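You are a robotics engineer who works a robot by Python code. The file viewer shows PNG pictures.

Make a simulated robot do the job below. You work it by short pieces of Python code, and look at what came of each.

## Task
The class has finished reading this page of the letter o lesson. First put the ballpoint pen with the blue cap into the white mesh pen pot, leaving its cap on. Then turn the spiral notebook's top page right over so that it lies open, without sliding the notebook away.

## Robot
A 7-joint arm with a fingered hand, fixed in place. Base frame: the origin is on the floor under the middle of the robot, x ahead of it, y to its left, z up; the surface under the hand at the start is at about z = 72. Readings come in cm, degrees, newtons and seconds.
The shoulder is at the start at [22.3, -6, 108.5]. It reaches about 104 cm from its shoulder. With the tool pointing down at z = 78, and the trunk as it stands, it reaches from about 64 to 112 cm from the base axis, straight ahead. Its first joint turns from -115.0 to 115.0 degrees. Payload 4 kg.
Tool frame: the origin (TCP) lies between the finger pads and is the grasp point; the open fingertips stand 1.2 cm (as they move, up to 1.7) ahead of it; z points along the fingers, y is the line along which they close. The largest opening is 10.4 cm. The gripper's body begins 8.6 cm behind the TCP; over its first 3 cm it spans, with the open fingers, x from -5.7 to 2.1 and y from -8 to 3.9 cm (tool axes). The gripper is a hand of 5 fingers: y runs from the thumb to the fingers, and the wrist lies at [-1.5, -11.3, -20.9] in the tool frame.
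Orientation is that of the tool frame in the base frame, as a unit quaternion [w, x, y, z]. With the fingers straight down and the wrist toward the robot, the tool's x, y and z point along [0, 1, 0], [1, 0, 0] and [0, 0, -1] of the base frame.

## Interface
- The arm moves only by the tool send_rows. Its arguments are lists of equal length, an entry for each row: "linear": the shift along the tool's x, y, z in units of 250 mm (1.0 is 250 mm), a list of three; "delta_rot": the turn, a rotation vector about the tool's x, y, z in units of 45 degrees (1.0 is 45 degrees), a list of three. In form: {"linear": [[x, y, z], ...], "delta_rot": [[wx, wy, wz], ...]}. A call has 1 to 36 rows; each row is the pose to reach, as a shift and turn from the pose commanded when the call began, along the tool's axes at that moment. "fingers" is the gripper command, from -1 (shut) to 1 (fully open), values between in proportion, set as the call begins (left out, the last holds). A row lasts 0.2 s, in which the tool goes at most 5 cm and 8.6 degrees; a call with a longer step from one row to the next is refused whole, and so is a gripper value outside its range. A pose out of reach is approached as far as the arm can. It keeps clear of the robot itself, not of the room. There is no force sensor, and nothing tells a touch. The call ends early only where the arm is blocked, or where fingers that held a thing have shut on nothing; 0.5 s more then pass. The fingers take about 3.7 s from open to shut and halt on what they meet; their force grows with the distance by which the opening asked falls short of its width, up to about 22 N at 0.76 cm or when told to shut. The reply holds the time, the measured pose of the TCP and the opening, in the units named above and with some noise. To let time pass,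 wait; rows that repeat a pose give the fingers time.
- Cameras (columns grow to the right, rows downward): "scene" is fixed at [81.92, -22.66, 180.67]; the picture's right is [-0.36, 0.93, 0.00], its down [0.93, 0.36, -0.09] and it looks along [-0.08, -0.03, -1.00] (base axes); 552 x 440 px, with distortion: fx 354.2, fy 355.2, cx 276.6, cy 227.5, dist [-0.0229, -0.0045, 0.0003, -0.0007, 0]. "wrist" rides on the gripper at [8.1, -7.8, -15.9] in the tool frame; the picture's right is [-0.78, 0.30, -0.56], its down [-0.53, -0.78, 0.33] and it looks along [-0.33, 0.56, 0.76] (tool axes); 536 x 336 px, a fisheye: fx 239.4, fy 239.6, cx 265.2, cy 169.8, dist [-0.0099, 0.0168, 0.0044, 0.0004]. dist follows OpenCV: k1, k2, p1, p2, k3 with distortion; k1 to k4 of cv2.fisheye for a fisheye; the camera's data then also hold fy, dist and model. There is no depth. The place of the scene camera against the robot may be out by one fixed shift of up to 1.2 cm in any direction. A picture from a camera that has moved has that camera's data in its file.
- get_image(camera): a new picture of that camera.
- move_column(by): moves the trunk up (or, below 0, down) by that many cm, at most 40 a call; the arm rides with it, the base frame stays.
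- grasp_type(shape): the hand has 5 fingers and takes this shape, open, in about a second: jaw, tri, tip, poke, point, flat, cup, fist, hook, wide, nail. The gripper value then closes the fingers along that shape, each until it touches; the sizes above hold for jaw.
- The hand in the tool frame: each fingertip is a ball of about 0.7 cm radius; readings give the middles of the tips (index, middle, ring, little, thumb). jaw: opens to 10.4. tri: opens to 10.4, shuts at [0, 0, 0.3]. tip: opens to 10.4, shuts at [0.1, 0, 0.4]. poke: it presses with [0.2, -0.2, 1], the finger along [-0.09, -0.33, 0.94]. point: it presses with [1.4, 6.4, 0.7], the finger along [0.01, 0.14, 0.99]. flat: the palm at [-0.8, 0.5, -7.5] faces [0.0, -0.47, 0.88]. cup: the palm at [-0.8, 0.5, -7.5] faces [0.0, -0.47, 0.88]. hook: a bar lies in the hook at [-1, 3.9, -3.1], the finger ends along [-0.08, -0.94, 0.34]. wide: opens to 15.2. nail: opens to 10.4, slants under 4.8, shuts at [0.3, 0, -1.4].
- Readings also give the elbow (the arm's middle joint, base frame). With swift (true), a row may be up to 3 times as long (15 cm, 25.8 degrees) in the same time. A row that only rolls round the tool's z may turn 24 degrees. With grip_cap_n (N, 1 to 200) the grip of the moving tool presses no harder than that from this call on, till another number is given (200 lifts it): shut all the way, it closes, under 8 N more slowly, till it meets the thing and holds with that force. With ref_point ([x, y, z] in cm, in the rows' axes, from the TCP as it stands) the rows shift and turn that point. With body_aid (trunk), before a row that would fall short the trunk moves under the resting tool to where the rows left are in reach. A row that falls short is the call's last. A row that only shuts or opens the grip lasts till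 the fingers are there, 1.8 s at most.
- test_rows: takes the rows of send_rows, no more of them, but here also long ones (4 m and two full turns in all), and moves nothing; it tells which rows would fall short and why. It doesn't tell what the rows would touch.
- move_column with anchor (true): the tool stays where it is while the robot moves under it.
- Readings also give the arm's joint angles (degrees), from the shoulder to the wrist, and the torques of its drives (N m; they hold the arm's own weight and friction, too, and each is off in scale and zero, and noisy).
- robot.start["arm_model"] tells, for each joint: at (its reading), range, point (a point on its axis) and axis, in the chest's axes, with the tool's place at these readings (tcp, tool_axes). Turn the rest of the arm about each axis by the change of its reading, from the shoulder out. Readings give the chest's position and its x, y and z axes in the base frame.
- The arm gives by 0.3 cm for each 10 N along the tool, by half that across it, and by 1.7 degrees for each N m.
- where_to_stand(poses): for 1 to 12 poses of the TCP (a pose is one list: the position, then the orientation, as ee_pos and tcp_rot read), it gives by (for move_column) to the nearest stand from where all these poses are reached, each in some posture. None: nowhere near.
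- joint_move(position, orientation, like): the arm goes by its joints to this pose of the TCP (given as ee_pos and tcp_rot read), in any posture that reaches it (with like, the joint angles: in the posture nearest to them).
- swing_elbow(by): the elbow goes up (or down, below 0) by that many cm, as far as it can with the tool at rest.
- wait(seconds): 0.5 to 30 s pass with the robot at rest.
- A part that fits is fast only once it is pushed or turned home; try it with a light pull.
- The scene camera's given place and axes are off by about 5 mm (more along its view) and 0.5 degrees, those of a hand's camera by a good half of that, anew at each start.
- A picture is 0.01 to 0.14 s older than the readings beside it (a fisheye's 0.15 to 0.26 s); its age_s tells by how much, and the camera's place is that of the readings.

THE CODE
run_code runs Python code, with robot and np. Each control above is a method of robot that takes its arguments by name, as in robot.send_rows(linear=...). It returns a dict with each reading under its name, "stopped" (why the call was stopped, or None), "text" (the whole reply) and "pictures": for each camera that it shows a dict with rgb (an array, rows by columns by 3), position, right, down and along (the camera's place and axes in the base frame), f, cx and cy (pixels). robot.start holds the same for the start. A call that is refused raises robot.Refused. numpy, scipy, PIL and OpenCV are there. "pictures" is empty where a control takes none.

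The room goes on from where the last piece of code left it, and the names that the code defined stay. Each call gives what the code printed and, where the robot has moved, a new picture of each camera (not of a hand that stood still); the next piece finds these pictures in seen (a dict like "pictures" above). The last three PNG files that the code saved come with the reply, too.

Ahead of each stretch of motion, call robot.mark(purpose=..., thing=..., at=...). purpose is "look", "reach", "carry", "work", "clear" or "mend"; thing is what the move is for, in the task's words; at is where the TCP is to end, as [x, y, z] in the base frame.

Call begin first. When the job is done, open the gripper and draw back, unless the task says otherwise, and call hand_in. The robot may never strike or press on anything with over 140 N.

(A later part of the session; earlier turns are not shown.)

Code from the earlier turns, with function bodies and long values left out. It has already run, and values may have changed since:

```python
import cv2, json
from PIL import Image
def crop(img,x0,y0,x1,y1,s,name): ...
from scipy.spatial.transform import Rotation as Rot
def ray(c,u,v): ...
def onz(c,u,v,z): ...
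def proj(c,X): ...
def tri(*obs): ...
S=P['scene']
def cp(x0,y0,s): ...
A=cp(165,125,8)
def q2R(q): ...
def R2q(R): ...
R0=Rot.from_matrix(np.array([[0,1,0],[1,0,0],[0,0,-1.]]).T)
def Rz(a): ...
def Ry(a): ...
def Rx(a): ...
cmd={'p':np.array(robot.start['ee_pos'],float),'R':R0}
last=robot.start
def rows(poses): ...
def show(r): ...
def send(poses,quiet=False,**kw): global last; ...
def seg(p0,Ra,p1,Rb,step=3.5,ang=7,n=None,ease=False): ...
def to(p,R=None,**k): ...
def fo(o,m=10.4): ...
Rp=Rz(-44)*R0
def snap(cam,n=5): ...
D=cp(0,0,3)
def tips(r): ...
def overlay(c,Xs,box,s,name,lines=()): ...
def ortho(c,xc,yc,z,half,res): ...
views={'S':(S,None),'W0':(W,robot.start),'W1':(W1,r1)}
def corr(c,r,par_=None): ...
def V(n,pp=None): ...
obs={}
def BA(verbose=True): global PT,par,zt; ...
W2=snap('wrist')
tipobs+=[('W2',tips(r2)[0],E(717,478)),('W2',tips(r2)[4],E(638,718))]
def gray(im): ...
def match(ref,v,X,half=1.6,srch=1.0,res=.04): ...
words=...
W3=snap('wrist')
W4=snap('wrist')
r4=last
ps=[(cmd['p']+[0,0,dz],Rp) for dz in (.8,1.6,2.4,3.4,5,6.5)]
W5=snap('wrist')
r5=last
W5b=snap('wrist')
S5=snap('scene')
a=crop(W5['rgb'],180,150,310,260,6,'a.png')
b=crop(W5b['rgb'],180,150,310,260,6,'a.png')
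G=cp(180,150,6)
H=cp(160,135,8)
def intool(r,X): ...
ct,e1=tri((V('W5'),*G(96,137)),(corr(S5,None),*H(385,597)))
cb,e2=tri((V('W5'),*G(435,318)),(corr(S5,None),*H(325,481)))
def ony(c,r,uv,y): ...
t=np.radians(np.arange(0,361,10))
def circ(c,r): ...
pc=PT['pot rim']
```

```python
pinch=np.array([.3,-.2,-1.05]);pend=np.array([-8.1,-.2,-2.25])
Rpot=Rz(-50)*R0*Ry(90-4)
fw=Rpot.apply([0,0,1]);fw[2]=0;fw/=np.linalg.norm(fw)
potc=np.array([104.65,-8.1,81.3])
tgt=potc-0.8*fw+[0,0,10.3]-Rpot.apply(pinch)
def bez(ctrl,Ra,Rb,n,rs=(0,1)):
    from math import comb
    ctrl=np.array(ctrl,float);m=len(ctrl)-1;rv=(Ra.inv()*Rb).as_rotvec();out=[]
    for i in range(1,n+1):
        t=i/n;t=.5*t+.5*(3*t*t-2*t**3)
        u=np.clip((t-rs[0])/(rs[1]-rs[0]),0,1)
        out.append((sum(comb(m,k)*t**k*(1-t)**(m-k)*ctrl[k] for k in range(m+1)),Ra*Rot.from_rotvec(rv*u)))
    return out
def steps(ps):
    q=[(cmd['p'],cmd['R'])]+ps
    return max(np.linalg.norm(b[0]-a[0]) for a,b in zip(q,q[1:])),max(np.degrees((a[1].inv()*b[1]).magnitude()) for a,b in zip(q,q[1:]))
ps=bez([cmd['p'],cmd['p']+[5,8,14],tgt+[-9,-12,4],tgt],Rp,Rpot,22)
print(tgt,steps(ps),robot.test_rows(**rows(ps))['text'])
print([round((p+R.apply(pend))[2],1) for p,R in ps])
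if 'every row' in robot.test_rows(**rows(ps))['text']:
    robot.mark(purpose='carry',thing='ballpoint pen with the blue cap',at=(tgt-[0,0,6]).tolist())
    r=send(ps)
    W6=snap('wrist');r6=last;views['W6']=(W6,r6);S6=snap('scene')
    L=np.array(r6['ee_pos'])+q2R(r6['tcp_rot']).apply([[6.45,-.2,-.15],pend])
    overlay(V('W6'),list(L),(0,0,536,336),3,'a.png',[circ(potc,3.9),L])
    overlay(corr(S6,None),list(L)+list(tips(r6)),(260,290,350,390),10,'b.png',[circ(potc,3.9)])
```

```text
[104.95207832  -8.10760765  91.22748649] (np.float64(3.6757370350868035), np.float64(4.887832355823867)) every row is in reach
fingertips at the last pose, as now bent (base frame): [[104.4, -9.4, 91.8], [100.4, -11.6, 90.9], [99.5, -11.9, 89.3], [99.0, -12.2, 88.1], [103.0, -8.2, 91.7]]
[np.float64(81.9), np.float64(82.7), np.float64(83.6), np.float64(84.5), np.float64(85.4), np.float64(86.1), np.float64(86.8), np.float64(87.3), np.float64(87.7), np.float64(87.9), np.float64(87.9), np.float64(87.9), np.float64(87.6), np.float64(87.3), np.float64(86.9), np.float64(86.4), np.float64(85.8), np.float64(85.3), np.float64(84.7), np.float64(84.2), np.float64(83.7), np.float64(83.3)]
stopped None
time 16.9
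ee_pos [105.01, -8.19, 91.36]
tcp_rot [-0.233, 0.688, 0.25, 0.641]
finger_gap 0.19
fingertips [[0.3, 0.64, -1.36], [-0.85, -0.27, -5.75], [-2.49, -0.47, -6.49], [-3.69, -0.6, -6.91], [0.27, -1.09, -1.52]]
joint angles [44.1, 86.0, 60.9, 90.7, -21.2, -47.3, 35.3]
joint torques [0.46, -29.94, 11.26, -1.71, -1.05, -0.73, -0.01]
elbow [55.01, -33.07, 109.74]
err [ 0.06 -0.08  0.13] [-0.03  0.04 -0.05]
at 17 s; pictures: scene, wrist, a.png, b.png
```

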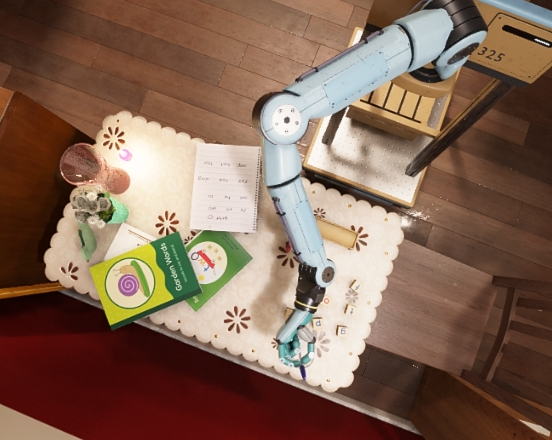

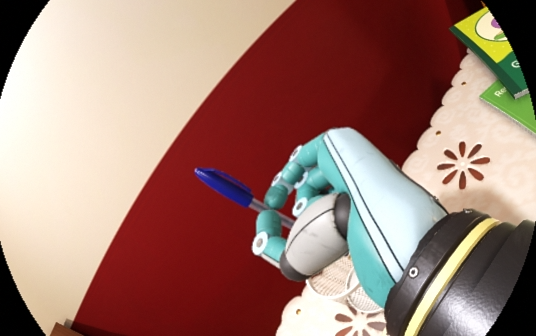

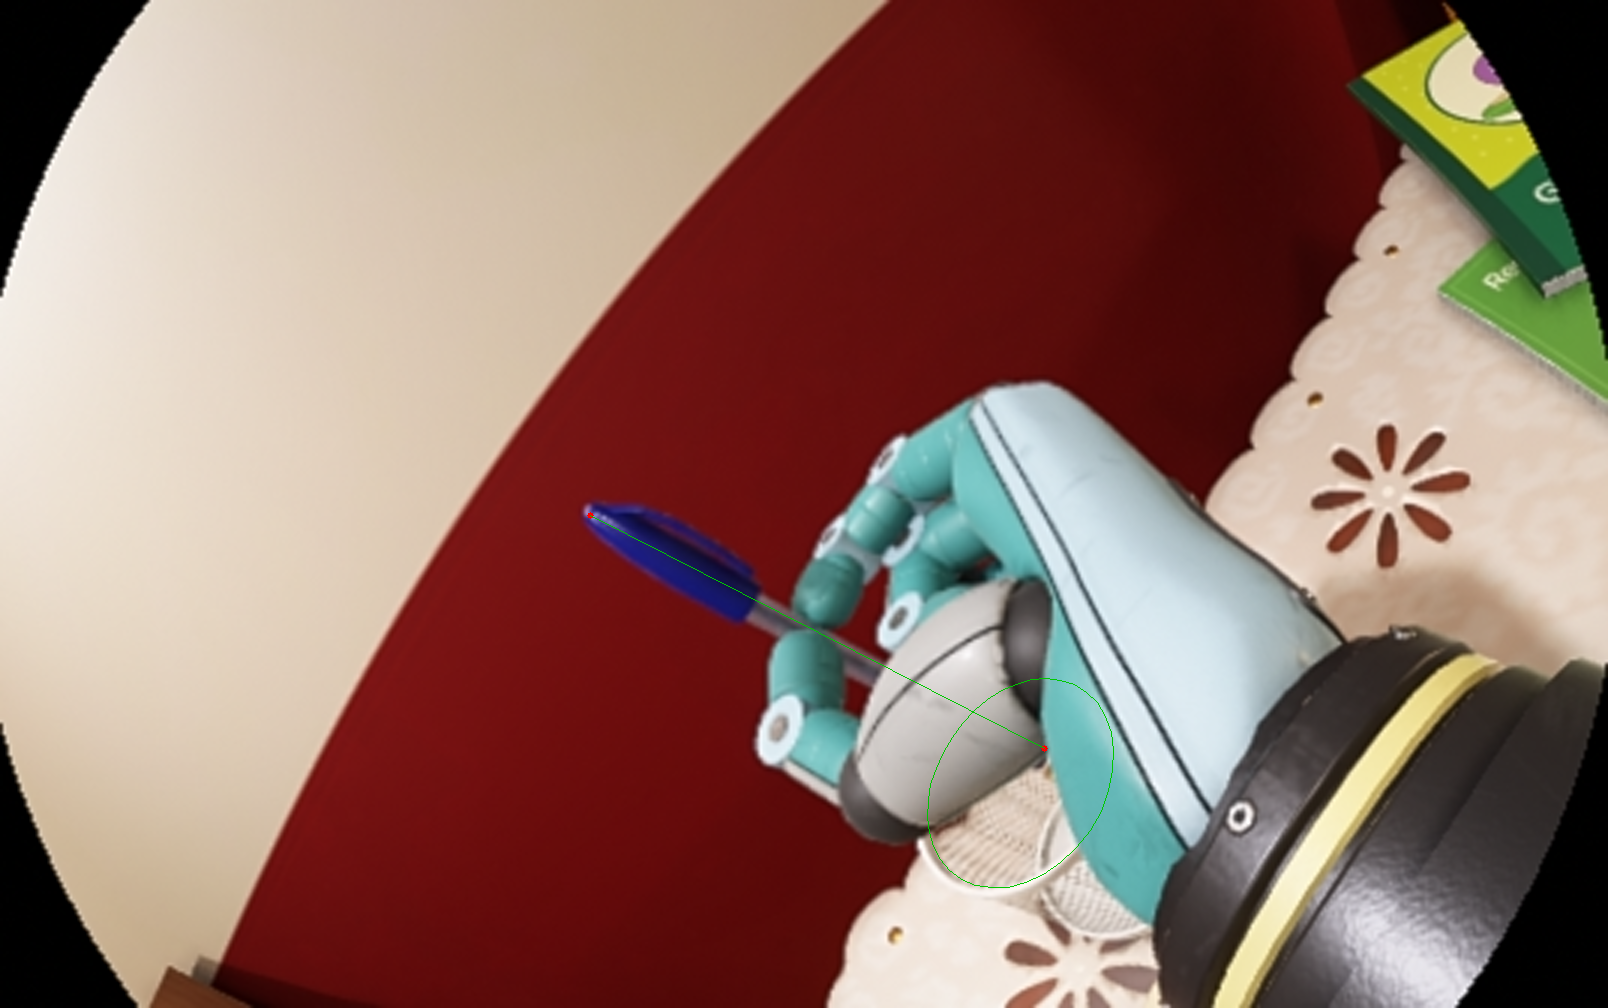

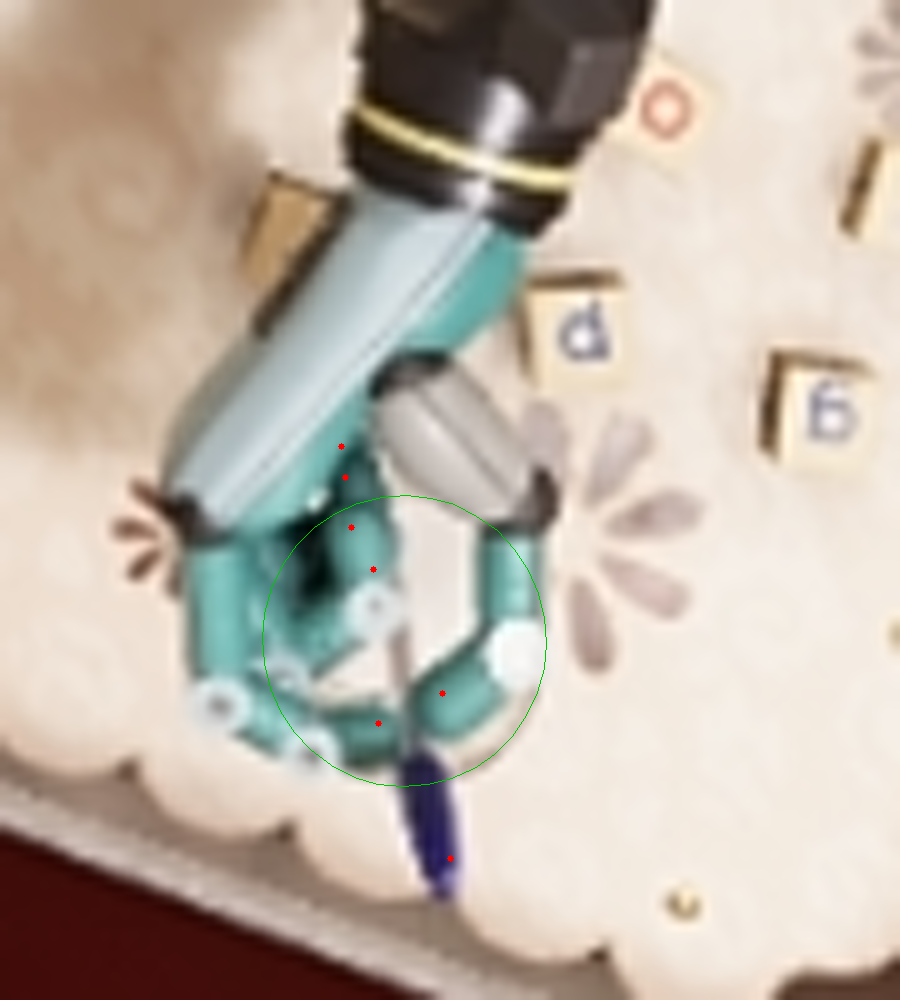

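```python
I=cp(260,290,10)
obs['flower']['W6']=D(1388,492);obs['stud3']['W6']=D(895,936)
for v in ['W5']:
    u,sc=match('W1',v,onz(V('W1'),*obs['flowerR']['W1'],zt),half=3.2);obs['flowerR'][v]=u
obs['book']['W5']=D(8,417)
tipobs+=[('S',tips(r6)[0],I(368,735)),('S',tips(r6)[4],I(442,706))]
BA(False)
ct,e1=tri((V('W6'),*D(590,514)),(V('S'),*I(446,890)))
cb,e2=tri((V('W6'),*D(753,607)),(V('S'),*I(423,772)))
print(intool(r6,ct),e1,intool(r6,cb),e2,np.linalg.norm(ct-cb))
# axis from the two image lines
def plane(c,a,b):
    o,d1=ray(c,*a);_,d2=ray(c,*b);n=np.cross(d1,d2);return n/np.linalg.norm(n)
n1=plane(V('W6'),D(590,514),D(870,670));n2=plane(V('S'),I(446,890),I(399,645))
print(n1@n2,np.cross(n1,n2)/np.linalg.norm(np.cross(n1,n2)))
pw=np.array(r6['ee_pos'])+q2R(r6['tcp_rot']).apply(pinch)
for ax in [(ct-cb)/np.linalg.norm(ct-cb),(ct-pw)/np.linalg.norm(ct-pw)]:
    e=ct-14.7*ax;print(ax,e,e-potc)
for uv in [D(922,845),D(950,882),D(990,892),D(1030,882),D(1070,852)]: print(onz(V('W6'),*uv,81.3)-potc,np.linalg.norm(onz(V('W6'),*uv,81.3)-potc))
print(PT['pot rim'])
print('middle DIP',intool(r6,onz(V('S'),*I(375,607),91.5)),'PIP',intool(r6,onz(V('S'),*I(283,678),91.5)))
crop(W6['rgb'],290,220,390,320,9,'a.png');
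a=crop(S['rgb'],175,135,275,245,8,'b.png');b=crop(S6['rgb'],175,135,275,245,8,'b.png')
Image.fromarray(np.hstack([a,b])).save('b.png')
```

```text
par [ 0.25 -0.08  0.18 -0.29 -0.29 -0.2   0.2  -0.11 -0.02  0.06  0.13 -0.08] zt 71.64 +- 0.13 rms 0.5
[6.48982642 0.03743045 0.47628988] [0.09, 0.09] [ 1.78388884 -0.16482786 -0.43263425] [0.07, 0.07] 4.797176252755359
0.9471040137509609 [0.21447033 0.12752389 0.96836983]
[0.22513244 0.13341182 0.96515111] [102.44055312  -9.58115371  83.61227864] [-2.20944688 -1.48115371  2.31227864]
[0.25943907 0.16859483 0.95092963] [101.93624569 -10.09834397  83.8213345 ] [-2.71375431 -1.99834397  2.5213345 ]
[1.08917572 4.15452767 0.        ] 4.2949276963144944
[-1.12726892  4.04465442  0.        ] 4.198805138283511
[-2.68594117  3.07497776  0.        ] 4.082862749741725
[-3.57470519  1.80214204  0.        ] 4.003277794806305
[-3.91354537  0.20431147  0.        ] 3.9188749034935606
[104.46126853  -7.92211994  81.36904027]
middle DIP [-0.13508414 -0.35072971 -3.89093233] PIP [-0.07253609  2.35212603 -3.01135402]
at 17 s; pictures: a.png, b.png
```

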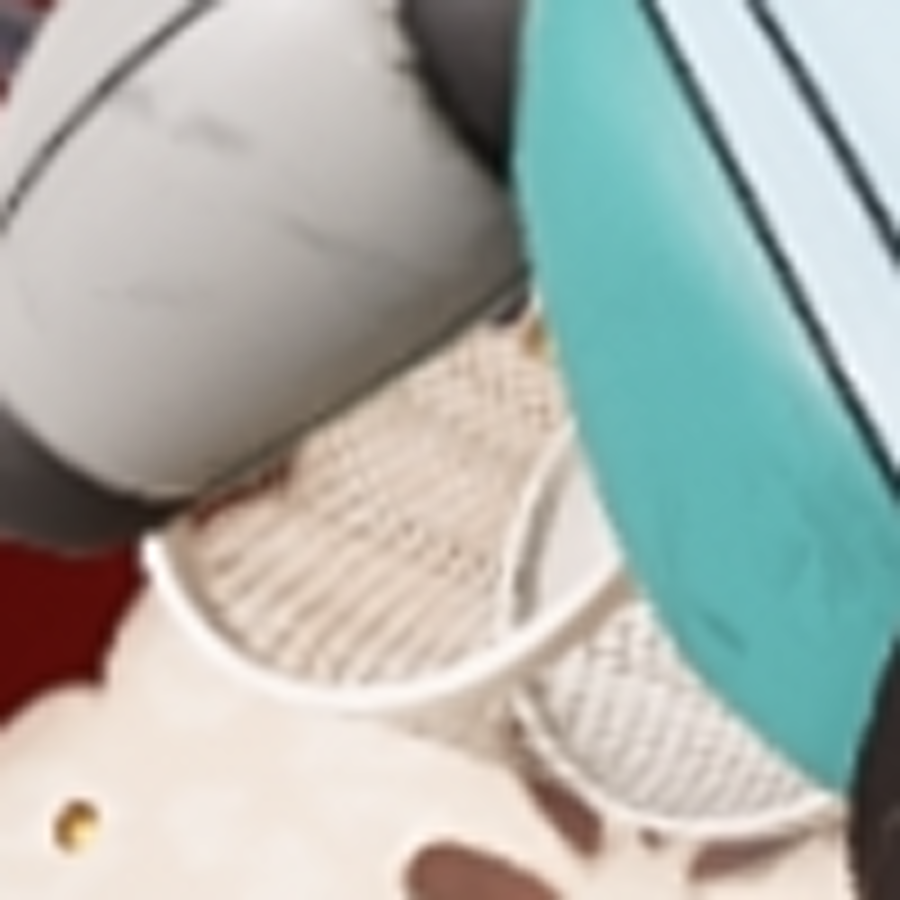

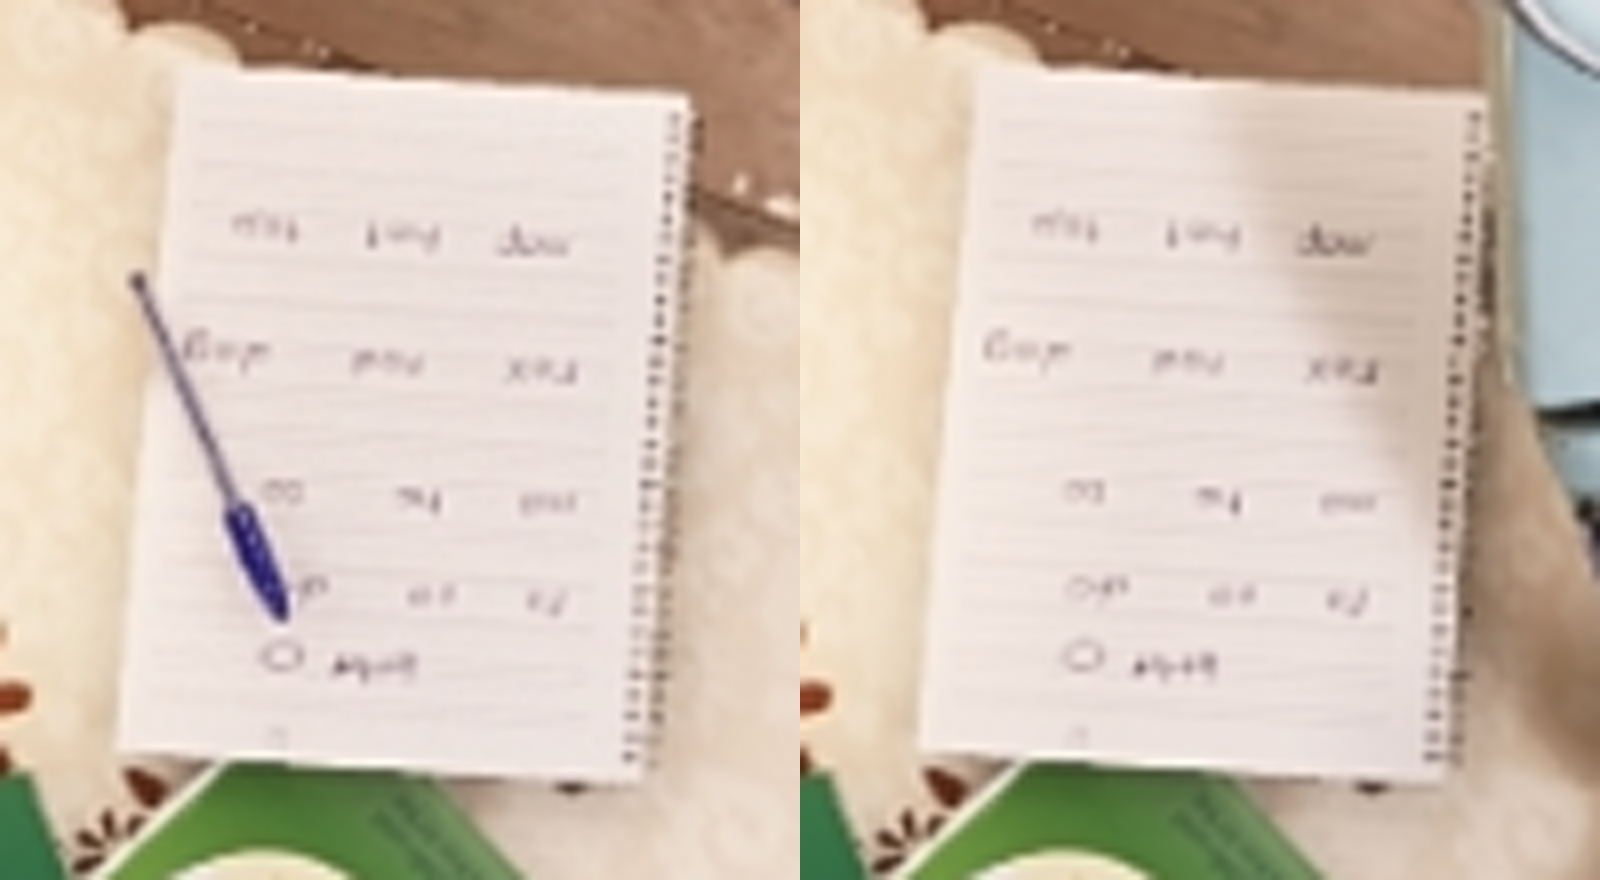

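```python
potc=np.array([104.55,-7.9,81.35]);pinch=np.array([.3,-.2,-.8])
Rpot2=Rz(-50)*R0*Ry(90+3);Rm=Rz(-50)*R0*Ry(90-.5)
ps=[(potc+a*fw+[0,0,h-.13]-R.apply(pinch),R) for a,h,R in [(-.8,9.8,Rm),(-.9,8.8,Rpot2),(-1.1,7.4,Rpot2),(-1.3,5.9,Rpot2),(-1.5,4.7,Rpot2),(-1.55,3.9,Rpot2)]]
robot.mark(purpose='carry',thing='ballpoint pen with the blue cap',at=ps[-1][0].tolist())
r=send(ps)
W7=snap('wrist');r7=last;S7=snap('scene')
overlay(corr(W7,r7),[],(180,130,420,336),4,'a.png',[circ(potc,3.9)])
overlay(corr(S7,None),list(tips(r7)),(260,290,350,390),10,'b.png',[circ(potc,3.9)])
```

```text
stopped None
time 18.6
ee_pos [104.0, -8.41, 84.92]
tcp_rot [-0.249, 0.648, 0.233, 0.681]
finger_gap 0.19
fingertips [[0.3, 0.64, -1.36], [-0.85, -0.27, -5.75], [-2.49, -0.47, -6.49], [-3.69, -0.6, -6.91], [0.22, -0.97, -1.48]]
joint angles [44.7, 97.3, 61.4, 85.4, -37.0, -50.3, 43.4]
joint torques [1.19, -29.25, 11.08, -0.2, -1.03, -0.62, -0.05]
elbow [54.52, -32.88, 101.01]
err [-0.12  0.12  0.06] [ 0.21  0.23 -0.12]
at 19 s; pictures: scene, wrist, a.png, b.png
```

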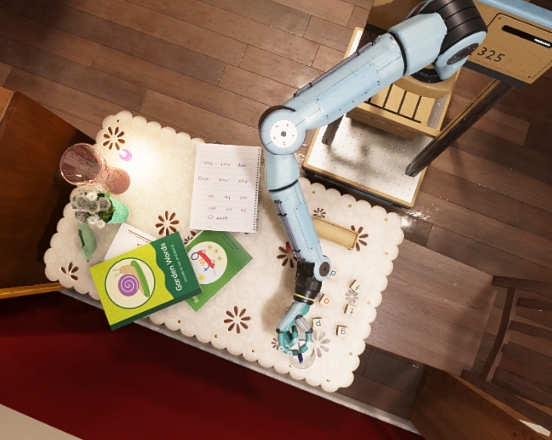

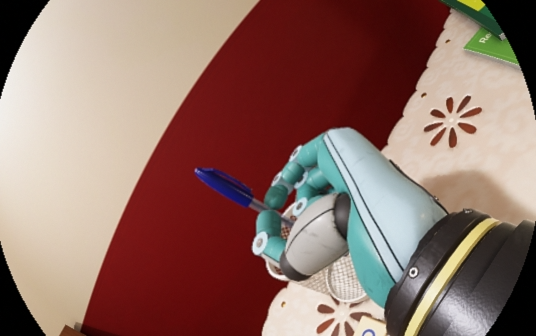

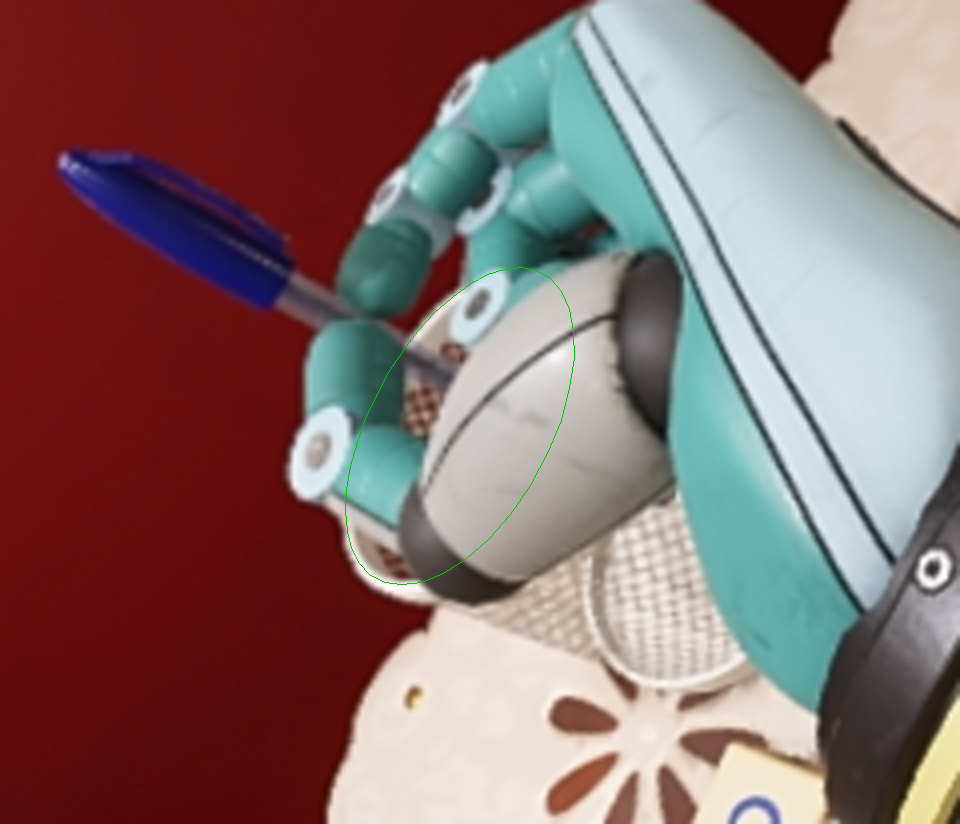

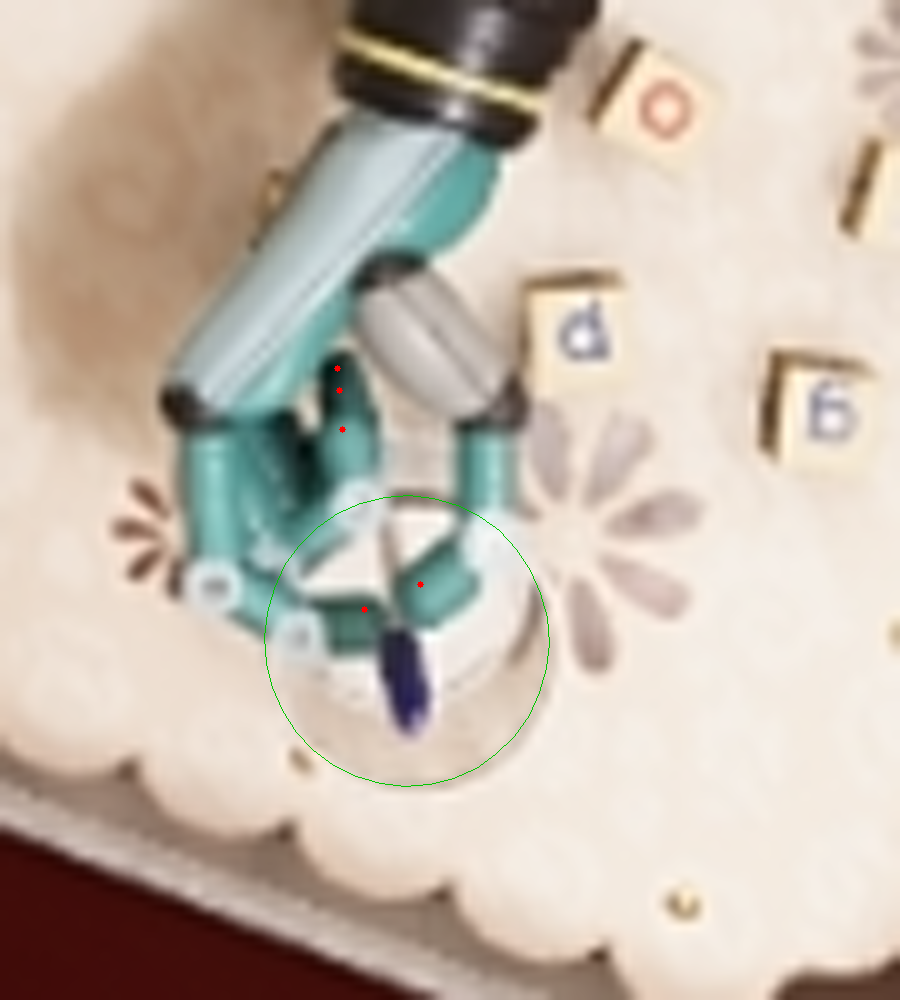

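```python
robot.mark(purpose='clear',thing='ballpoint pen with the blue cap',at=(cmd['p']-0.3*fw+[0,0,.2]).tolist())
p=cmd['p'].copy()
r=send([(p,Rpot2),(p,Rpot2),(p-.1*fw+[0,0,.1],Rpot2),(p-.3*fw+[0,0,.2],Rpot2)],fingers=fo(2.8))
W8=snap('wrist');r8=last;S8=snap('scene')
overlay(corr(W8,r8),[],(180,130,420,336),4,'a.png',[circ(potc,3.9)])
overlay(corr(S8,None),list(tips(r8)),(260,290,350,390),10,'b.png',[circ(potc,3.9)])
```

```text
stopped None
time 20.9
ee_pos [103.8, -8.64, 85.1]
tcp_rot [-0.248, 0.648, 0.232, 0.682]
finger_gap 2.78
fingertips [[0.25, 2.09, -1.26], [-0.88, -0.4, -4.69], [-2.5, -0.74, -5.46], [-3.72, -0.89, -6.16], [0.17, -2.22, -1.45]]
joint angles [45.1, 97.1, 61.4, 86.1, -36.7, -50.6, 43.1]
joint torques [1.4, -29.9, 10.32, 0.37, -0.92, -0.83, -0.08]
elbow [54.4, -33.23, 101.36]
err [-0.09  0.08  0.04] [ 0.24  0.16 -0.3 ]
at 21 s; pictures: scene, wrist, a.png, b.png
```

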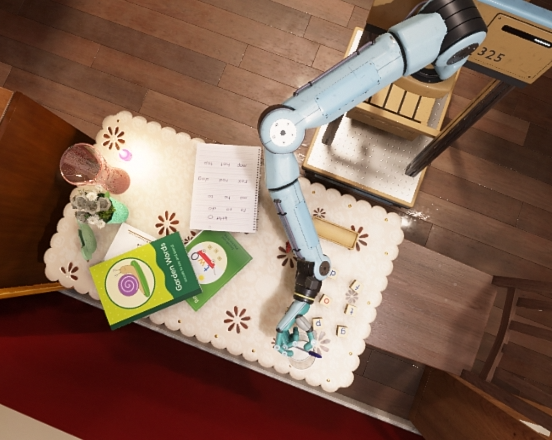

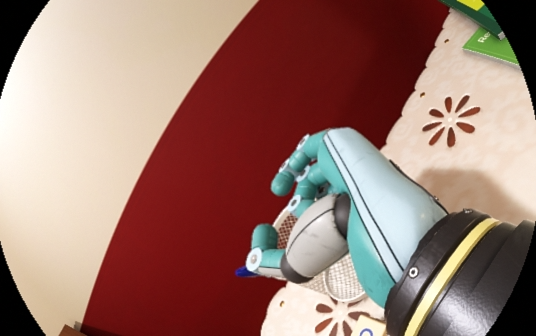

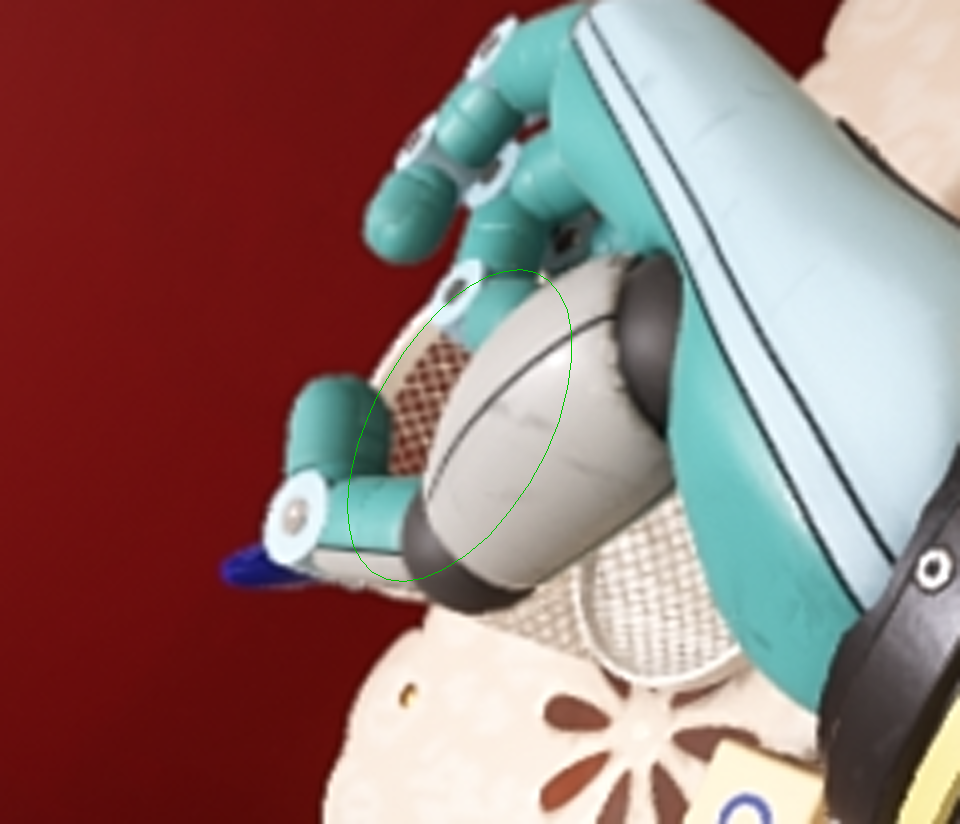

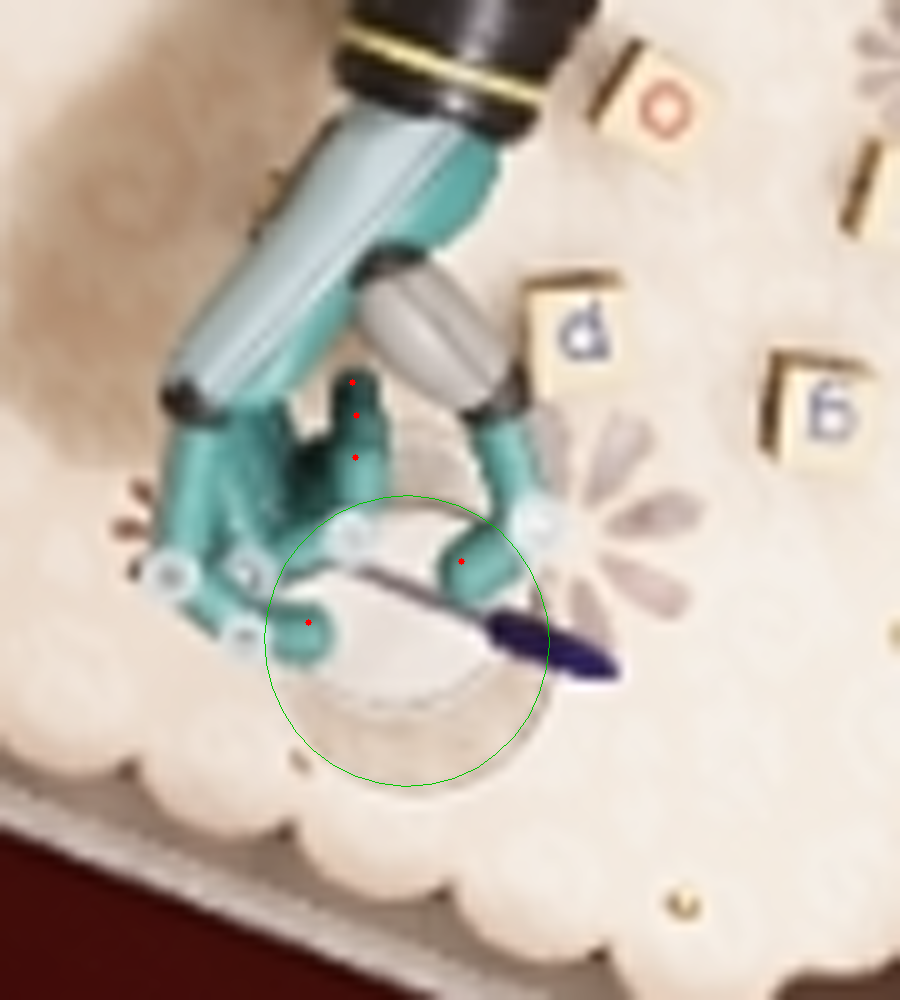

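```python
def enh(im,lo=150,hi=255): return np.clip((im.astype(float)-lo)/(hi-lo)*255,0,255).astype(np.uint8)
crop(enh(W3['rgb']),0,70,400,336,4,'a.png')
crop(enh(W2['rgb']),0,70,400,336,4,'b.png')
crop(enh(W5['rgb']),0,70,400,336,4,'c.png');
```

```text
at 21 s; pictures: a.png, b.png, c.png
```

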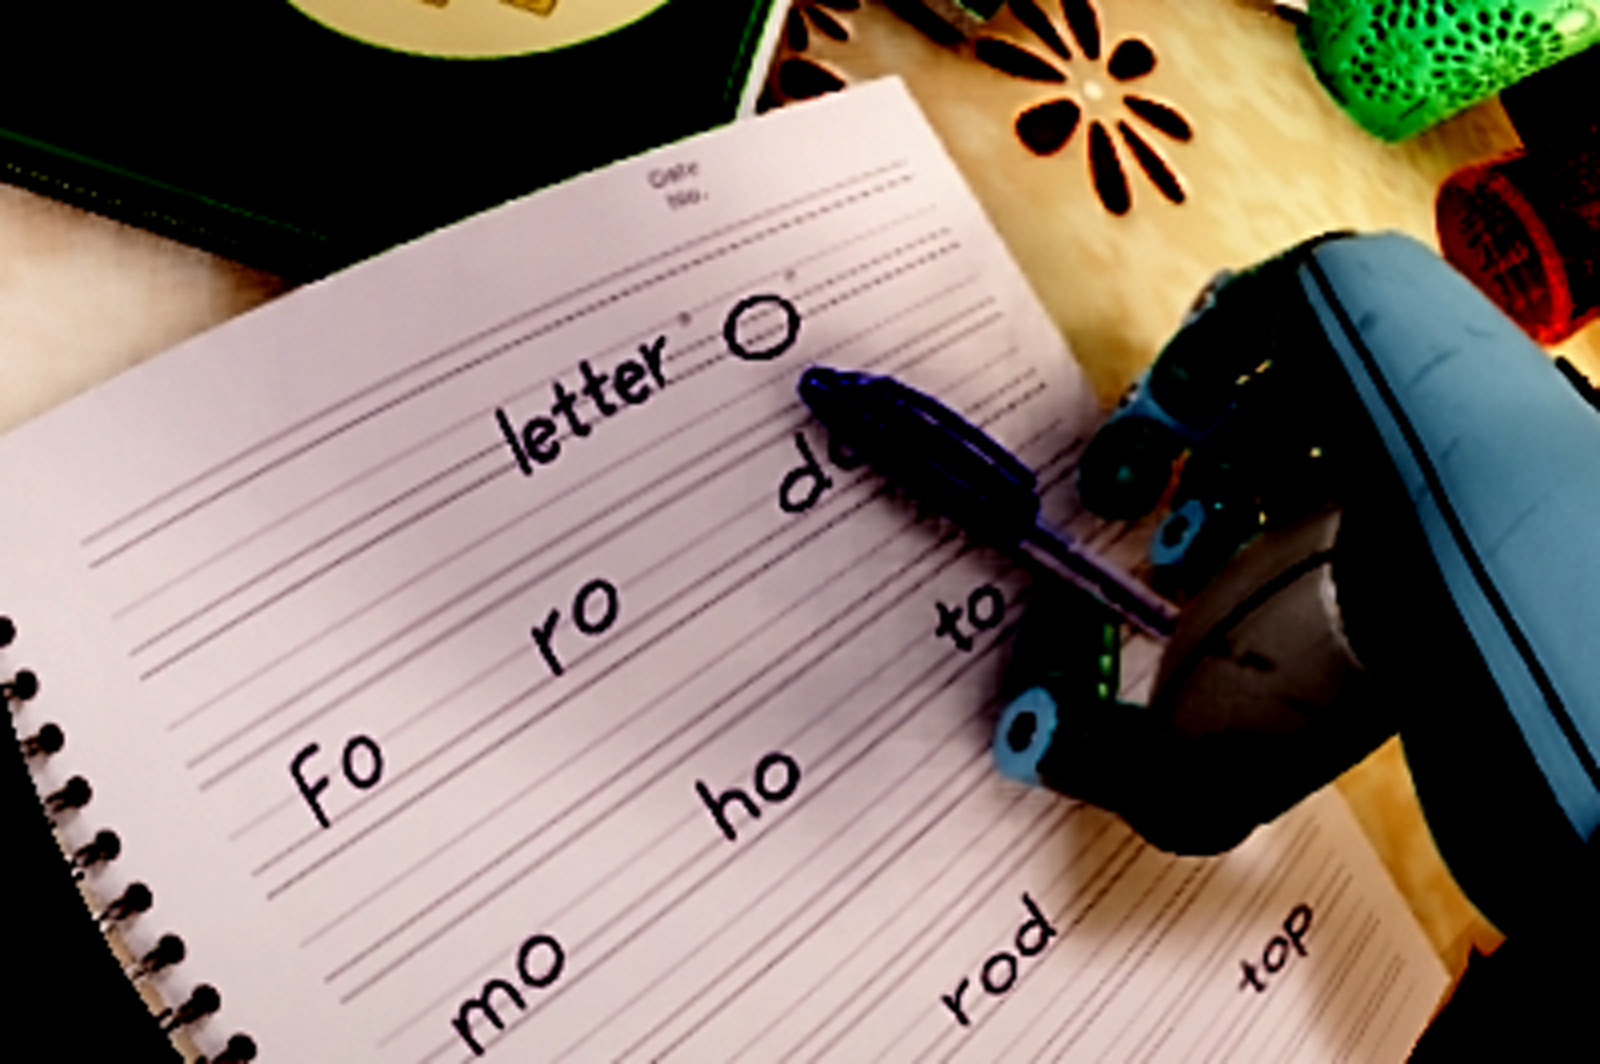

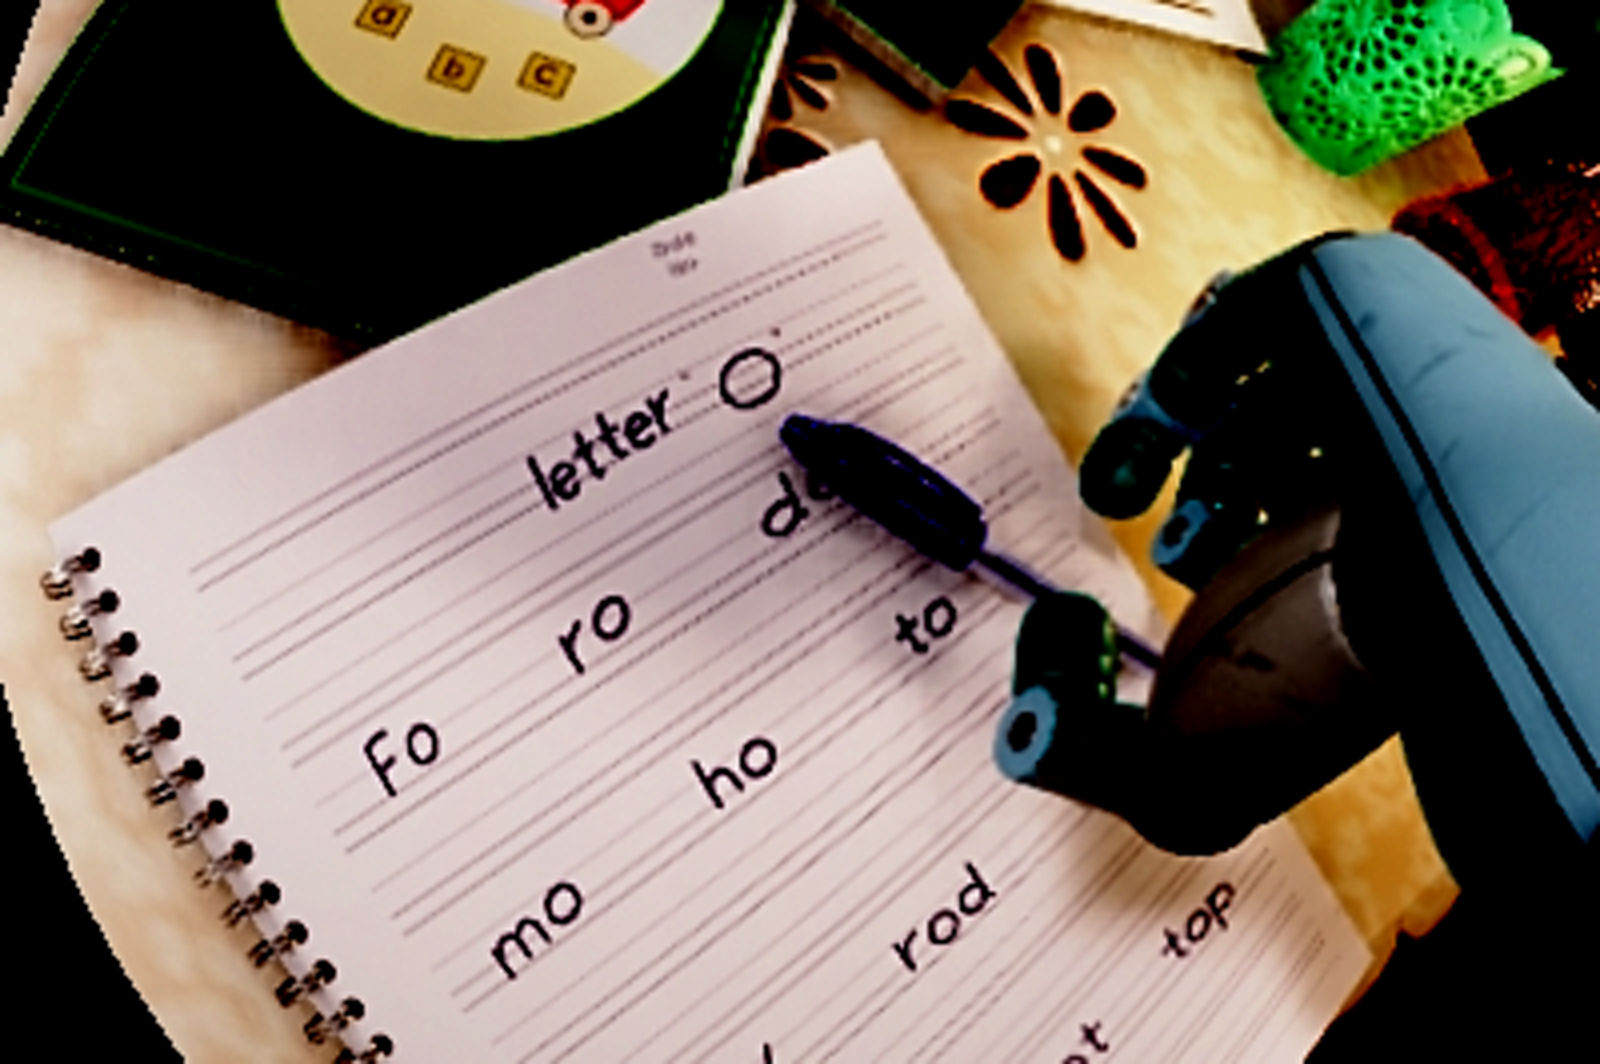

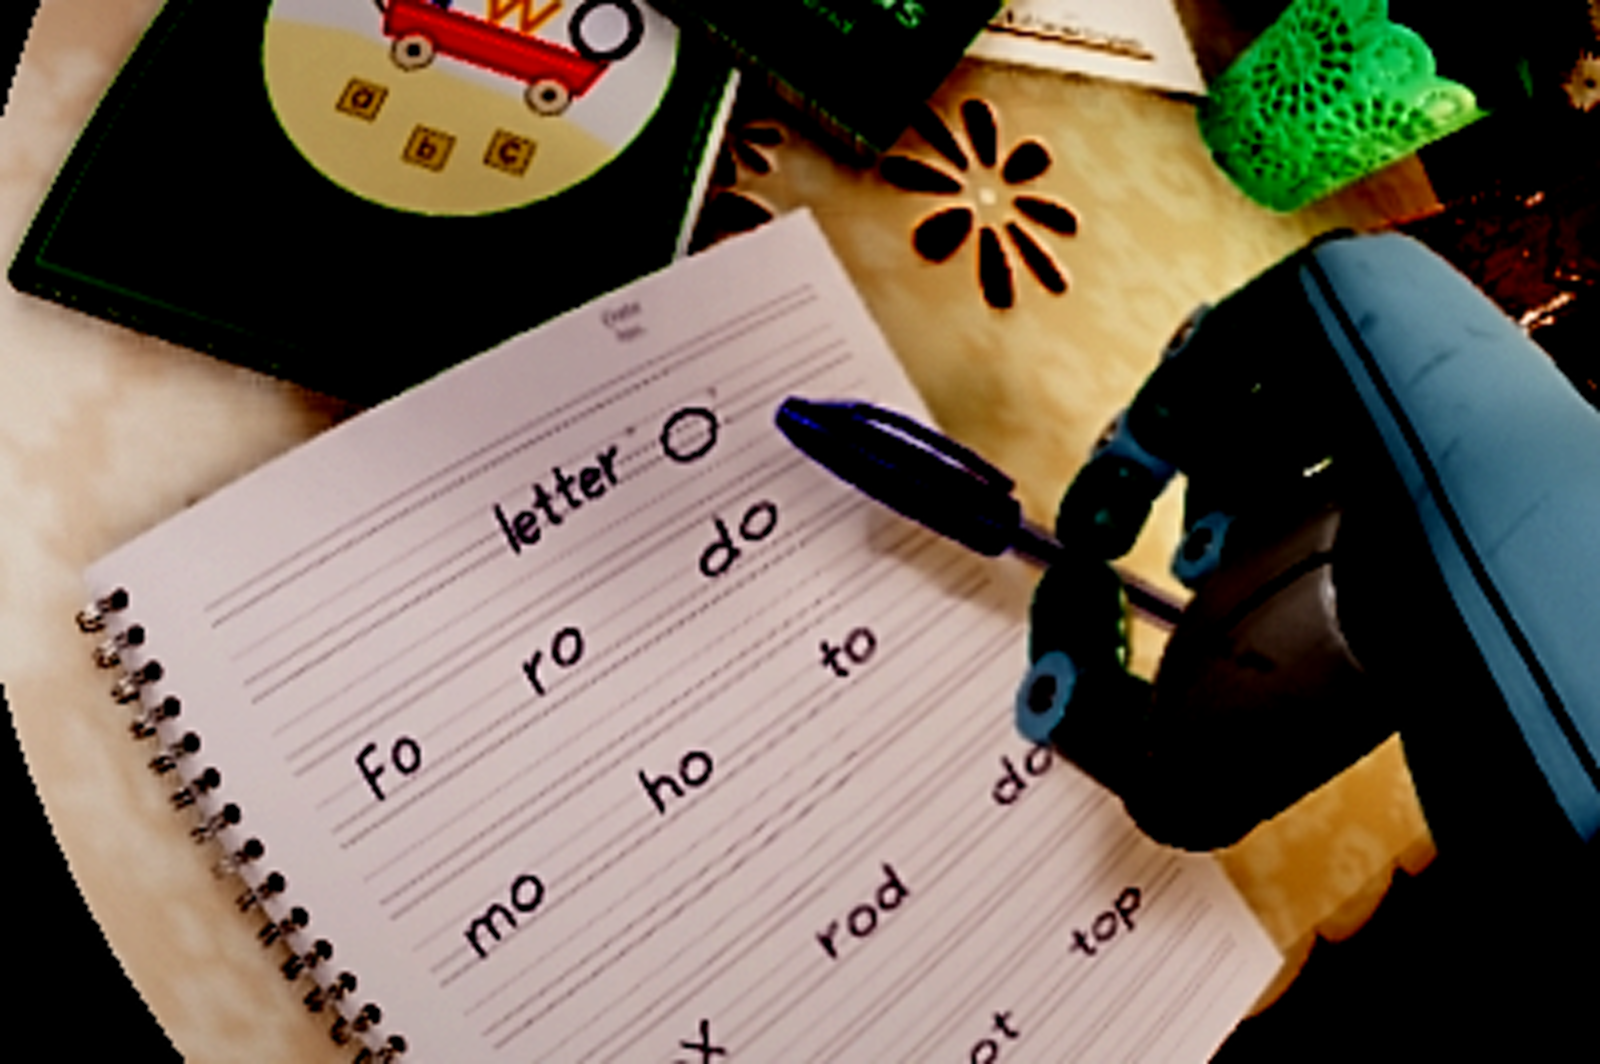

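```python
views['W4']=(W4,r4)
J=cp(0,70,4)
obs['near right']={'S':A(258,148),'W2':J(1372,958),'W5':J(1283,957)}
obs['far right']['W5']=J(805,207);obs['far left']['W5']=J(81,570)
for n,(uv,vs) in words.items():
    if 'W2' in vs:
        u,sc=match('W1','W5',onz(V('W1'),*uv,73))
        if sc>.7: obs['w_'+n]['W5']=u
BA()
FL=PT['far left'].copy();FR=PT['far right'].copy()
w=FR-FL;w[2]=0;w/=np.linalg.norm(w);s=np.array([-w[1],w[0],0]);print(w,s,np.linalg.norm(FR-FL))
def warp(c,O,a,b,ar,br,res):
    ga=np.arange(*ar,res);gb=np.arange(*br,res)[::-1]
    Bb,Aa=np.meshgrid(gb,ga,indexing='ij')
    X=O+Aa.ravel()[:,None]*a+Bb.ravel()[:,None]*b
    uv=proj(c,X).astype(np.float32)
    return cv2.remap(c['rgb'],uv[:,0].reshape(Aa.shape),uv[:,1].reshape(Aa.shape),cv2.INTER_CUBIC)
up=np.array([0,0,1.])
ims=[]
for v in ['W1','W2','W3','W4','W5']:
    im=warp(V(v),FL,w,up,(-2,22),(-2,2),.02).copy();im[100,::6]=[255,0,0];ims.append(im)
Image.fromarray(np.vstack(ims)).save('a.png')
```

```text
par [ 0.29 -0.01  0.18 -0.33 -0.25 -0.22  0.23 -0.12 -0.03  0.06  0.1  -0.05] zt 71.68 +- 0.14 rms 0.95
cap tip [ 76.82 -47.12  74.26] [0.09 0.14 0.29] [0.2, 0.3, 0.2, 0.2]
far right [ 83.72 -51.45  73.75] [0.14 0.16 0.24] [0.2, 0.4, 0.8, 0.5, 0.8]
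far left [ 77.73 -32.29  73.5 ] [0.09 0.09 0.2 ] [0.2, 0.3, 0.7, 1.2]
flower [104.11 -28.14  71.68] [0.13 0.09 0.14] [0.1, 0.6, 0.1, 0.5]
flowerR [ 84.86 -59.17  71.68] [0.09 0.14 0.14] [0.2, 0.3, 0.1, 0.7, 1.1]
O [ 78.16 -46.93  73.48] [0.1  0.13 0.27] [0.1, 0.2, 0.4, 0.1]
capbase [ 73.41 -50.39  74.24] [0.07 0.17 0.27] [0.3, 0.2, 0.2, 0.3]
stud [ 59.32 -32.05  71.84] [0.08 0.08 0.17] [0.3, 0.1]
book [ 85.12 -30.24  72.45] [0.13 0.1  0.22] [0.5, 0.6, 0.3]
end [ 66.58 -57.67  73.37] [0.14 0.24 0.32] [0.3, 0.3]
flower2 [ 80.21 -19.96  71.68] [0.11 0.11 0.14] [0.0, 0.0]
flower3 [ 83.07 -10.    71.68] [0.12 0.1  0.14] [0.1, 0.1]
flower4 [106.35 -14.1   71.68] [0.16 0.12 0.14] [0.0, 0.0]
stud1 [ 59.36 -20.06  71.82] [0.11 0.11 0.16] [0.2, 0.1]
stud2 [59.41 -7.94 71.83] [0.11 0.1  0.16] [0.2, 0.1]
stud3 [110.94   4.01  71.84] [0.17 0.1  0.15] [0.1, 0.3, 0.2]
stud4 [101.16   7.54  71.82] [0.17 0.12 0.16] [0.2, 0.2]
pot rim [104.43  -7.93  81.4 ] [0.2  0.11 0.26] [0.0, 0.0]
o_to [ 72.38 -49.89  72.87] [0.06 0.31 0.57] [0.4, 0.2]
o_ho [ 70.8  -44.93  72.97] [0.06 0.13 0.39] [0.1, 0.1]
o_ro [ 74.17 -42.94  73.06] [0.08 0.12 0.53] [0.1, 0.1]
o_Fo [ 72.73 -38.75  72.9 ] [0.06 0.07 0.36] [0.3, 0.2]
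o_mo [ 69.24 -40.37  72.61] [0.07 0.07 0.28] [0.1, 0.1]
o_rod [ 66.15 -47.23  73.3 ] [0.1  0.15 0.3 ] [1.3, 0.3]
hole1 [ 77.22 -33.02  72.73] [0.09 0.1  0.25] [0.1, 0.1]
w_letter [ 77.25 -43.54  73.28] [0.09 0.09 0.23] [0.3, 0.1, 0.2, 0.3, 1.0]
w_Fo [ 72.56 -38.31  73.08] [0.07 0.07 0.2 ] [0.4, 0.1, 0.1, 1.2, 2.3]
w_ro [ 73.87 -42.54  73.19] [0.07 0.08 0.23] [0.4, 0.1, 0.0, 0.7, 1.3]
w_mo [ 68.99 -39.71  72.84] [0.07 0.07 0.22] [0.3, 0.1, 0.2, 1.0, 2.5]
w_ho [ 70.66 -44.39  73.01] [0.07 0.11 0.26] [0.1, 0.4, 0.1, 0.7, 2.1]
w_rod [ 66.09 -47.48  72.83] [0.08 0.15 0.32] [0.2, 0.1, 0.5, 1.1, 2.1]
w_fox [ 64.19 -41.97  72.11] [0.43 0.66 3.22] [0.0, 0.0]
w_mop [ 59.63 -43.79  73.28] [0.43 0.42 1.54] [0.1, 0.2]
w_hot [ 61.34 -48.75  72.9 ] [0.2  0.36 0.85] [0.0, 0.1]
near right [ 57.94 -59.65  72.55] [0.19 0.25 0.32] [0.3, 0.6, 2.0]
[ 0.29801625 -0.9545608   0.        ] [0.9545608  0.29801625 0.        ] 20.076907869831658
at 21 s; pictures: a.png
```

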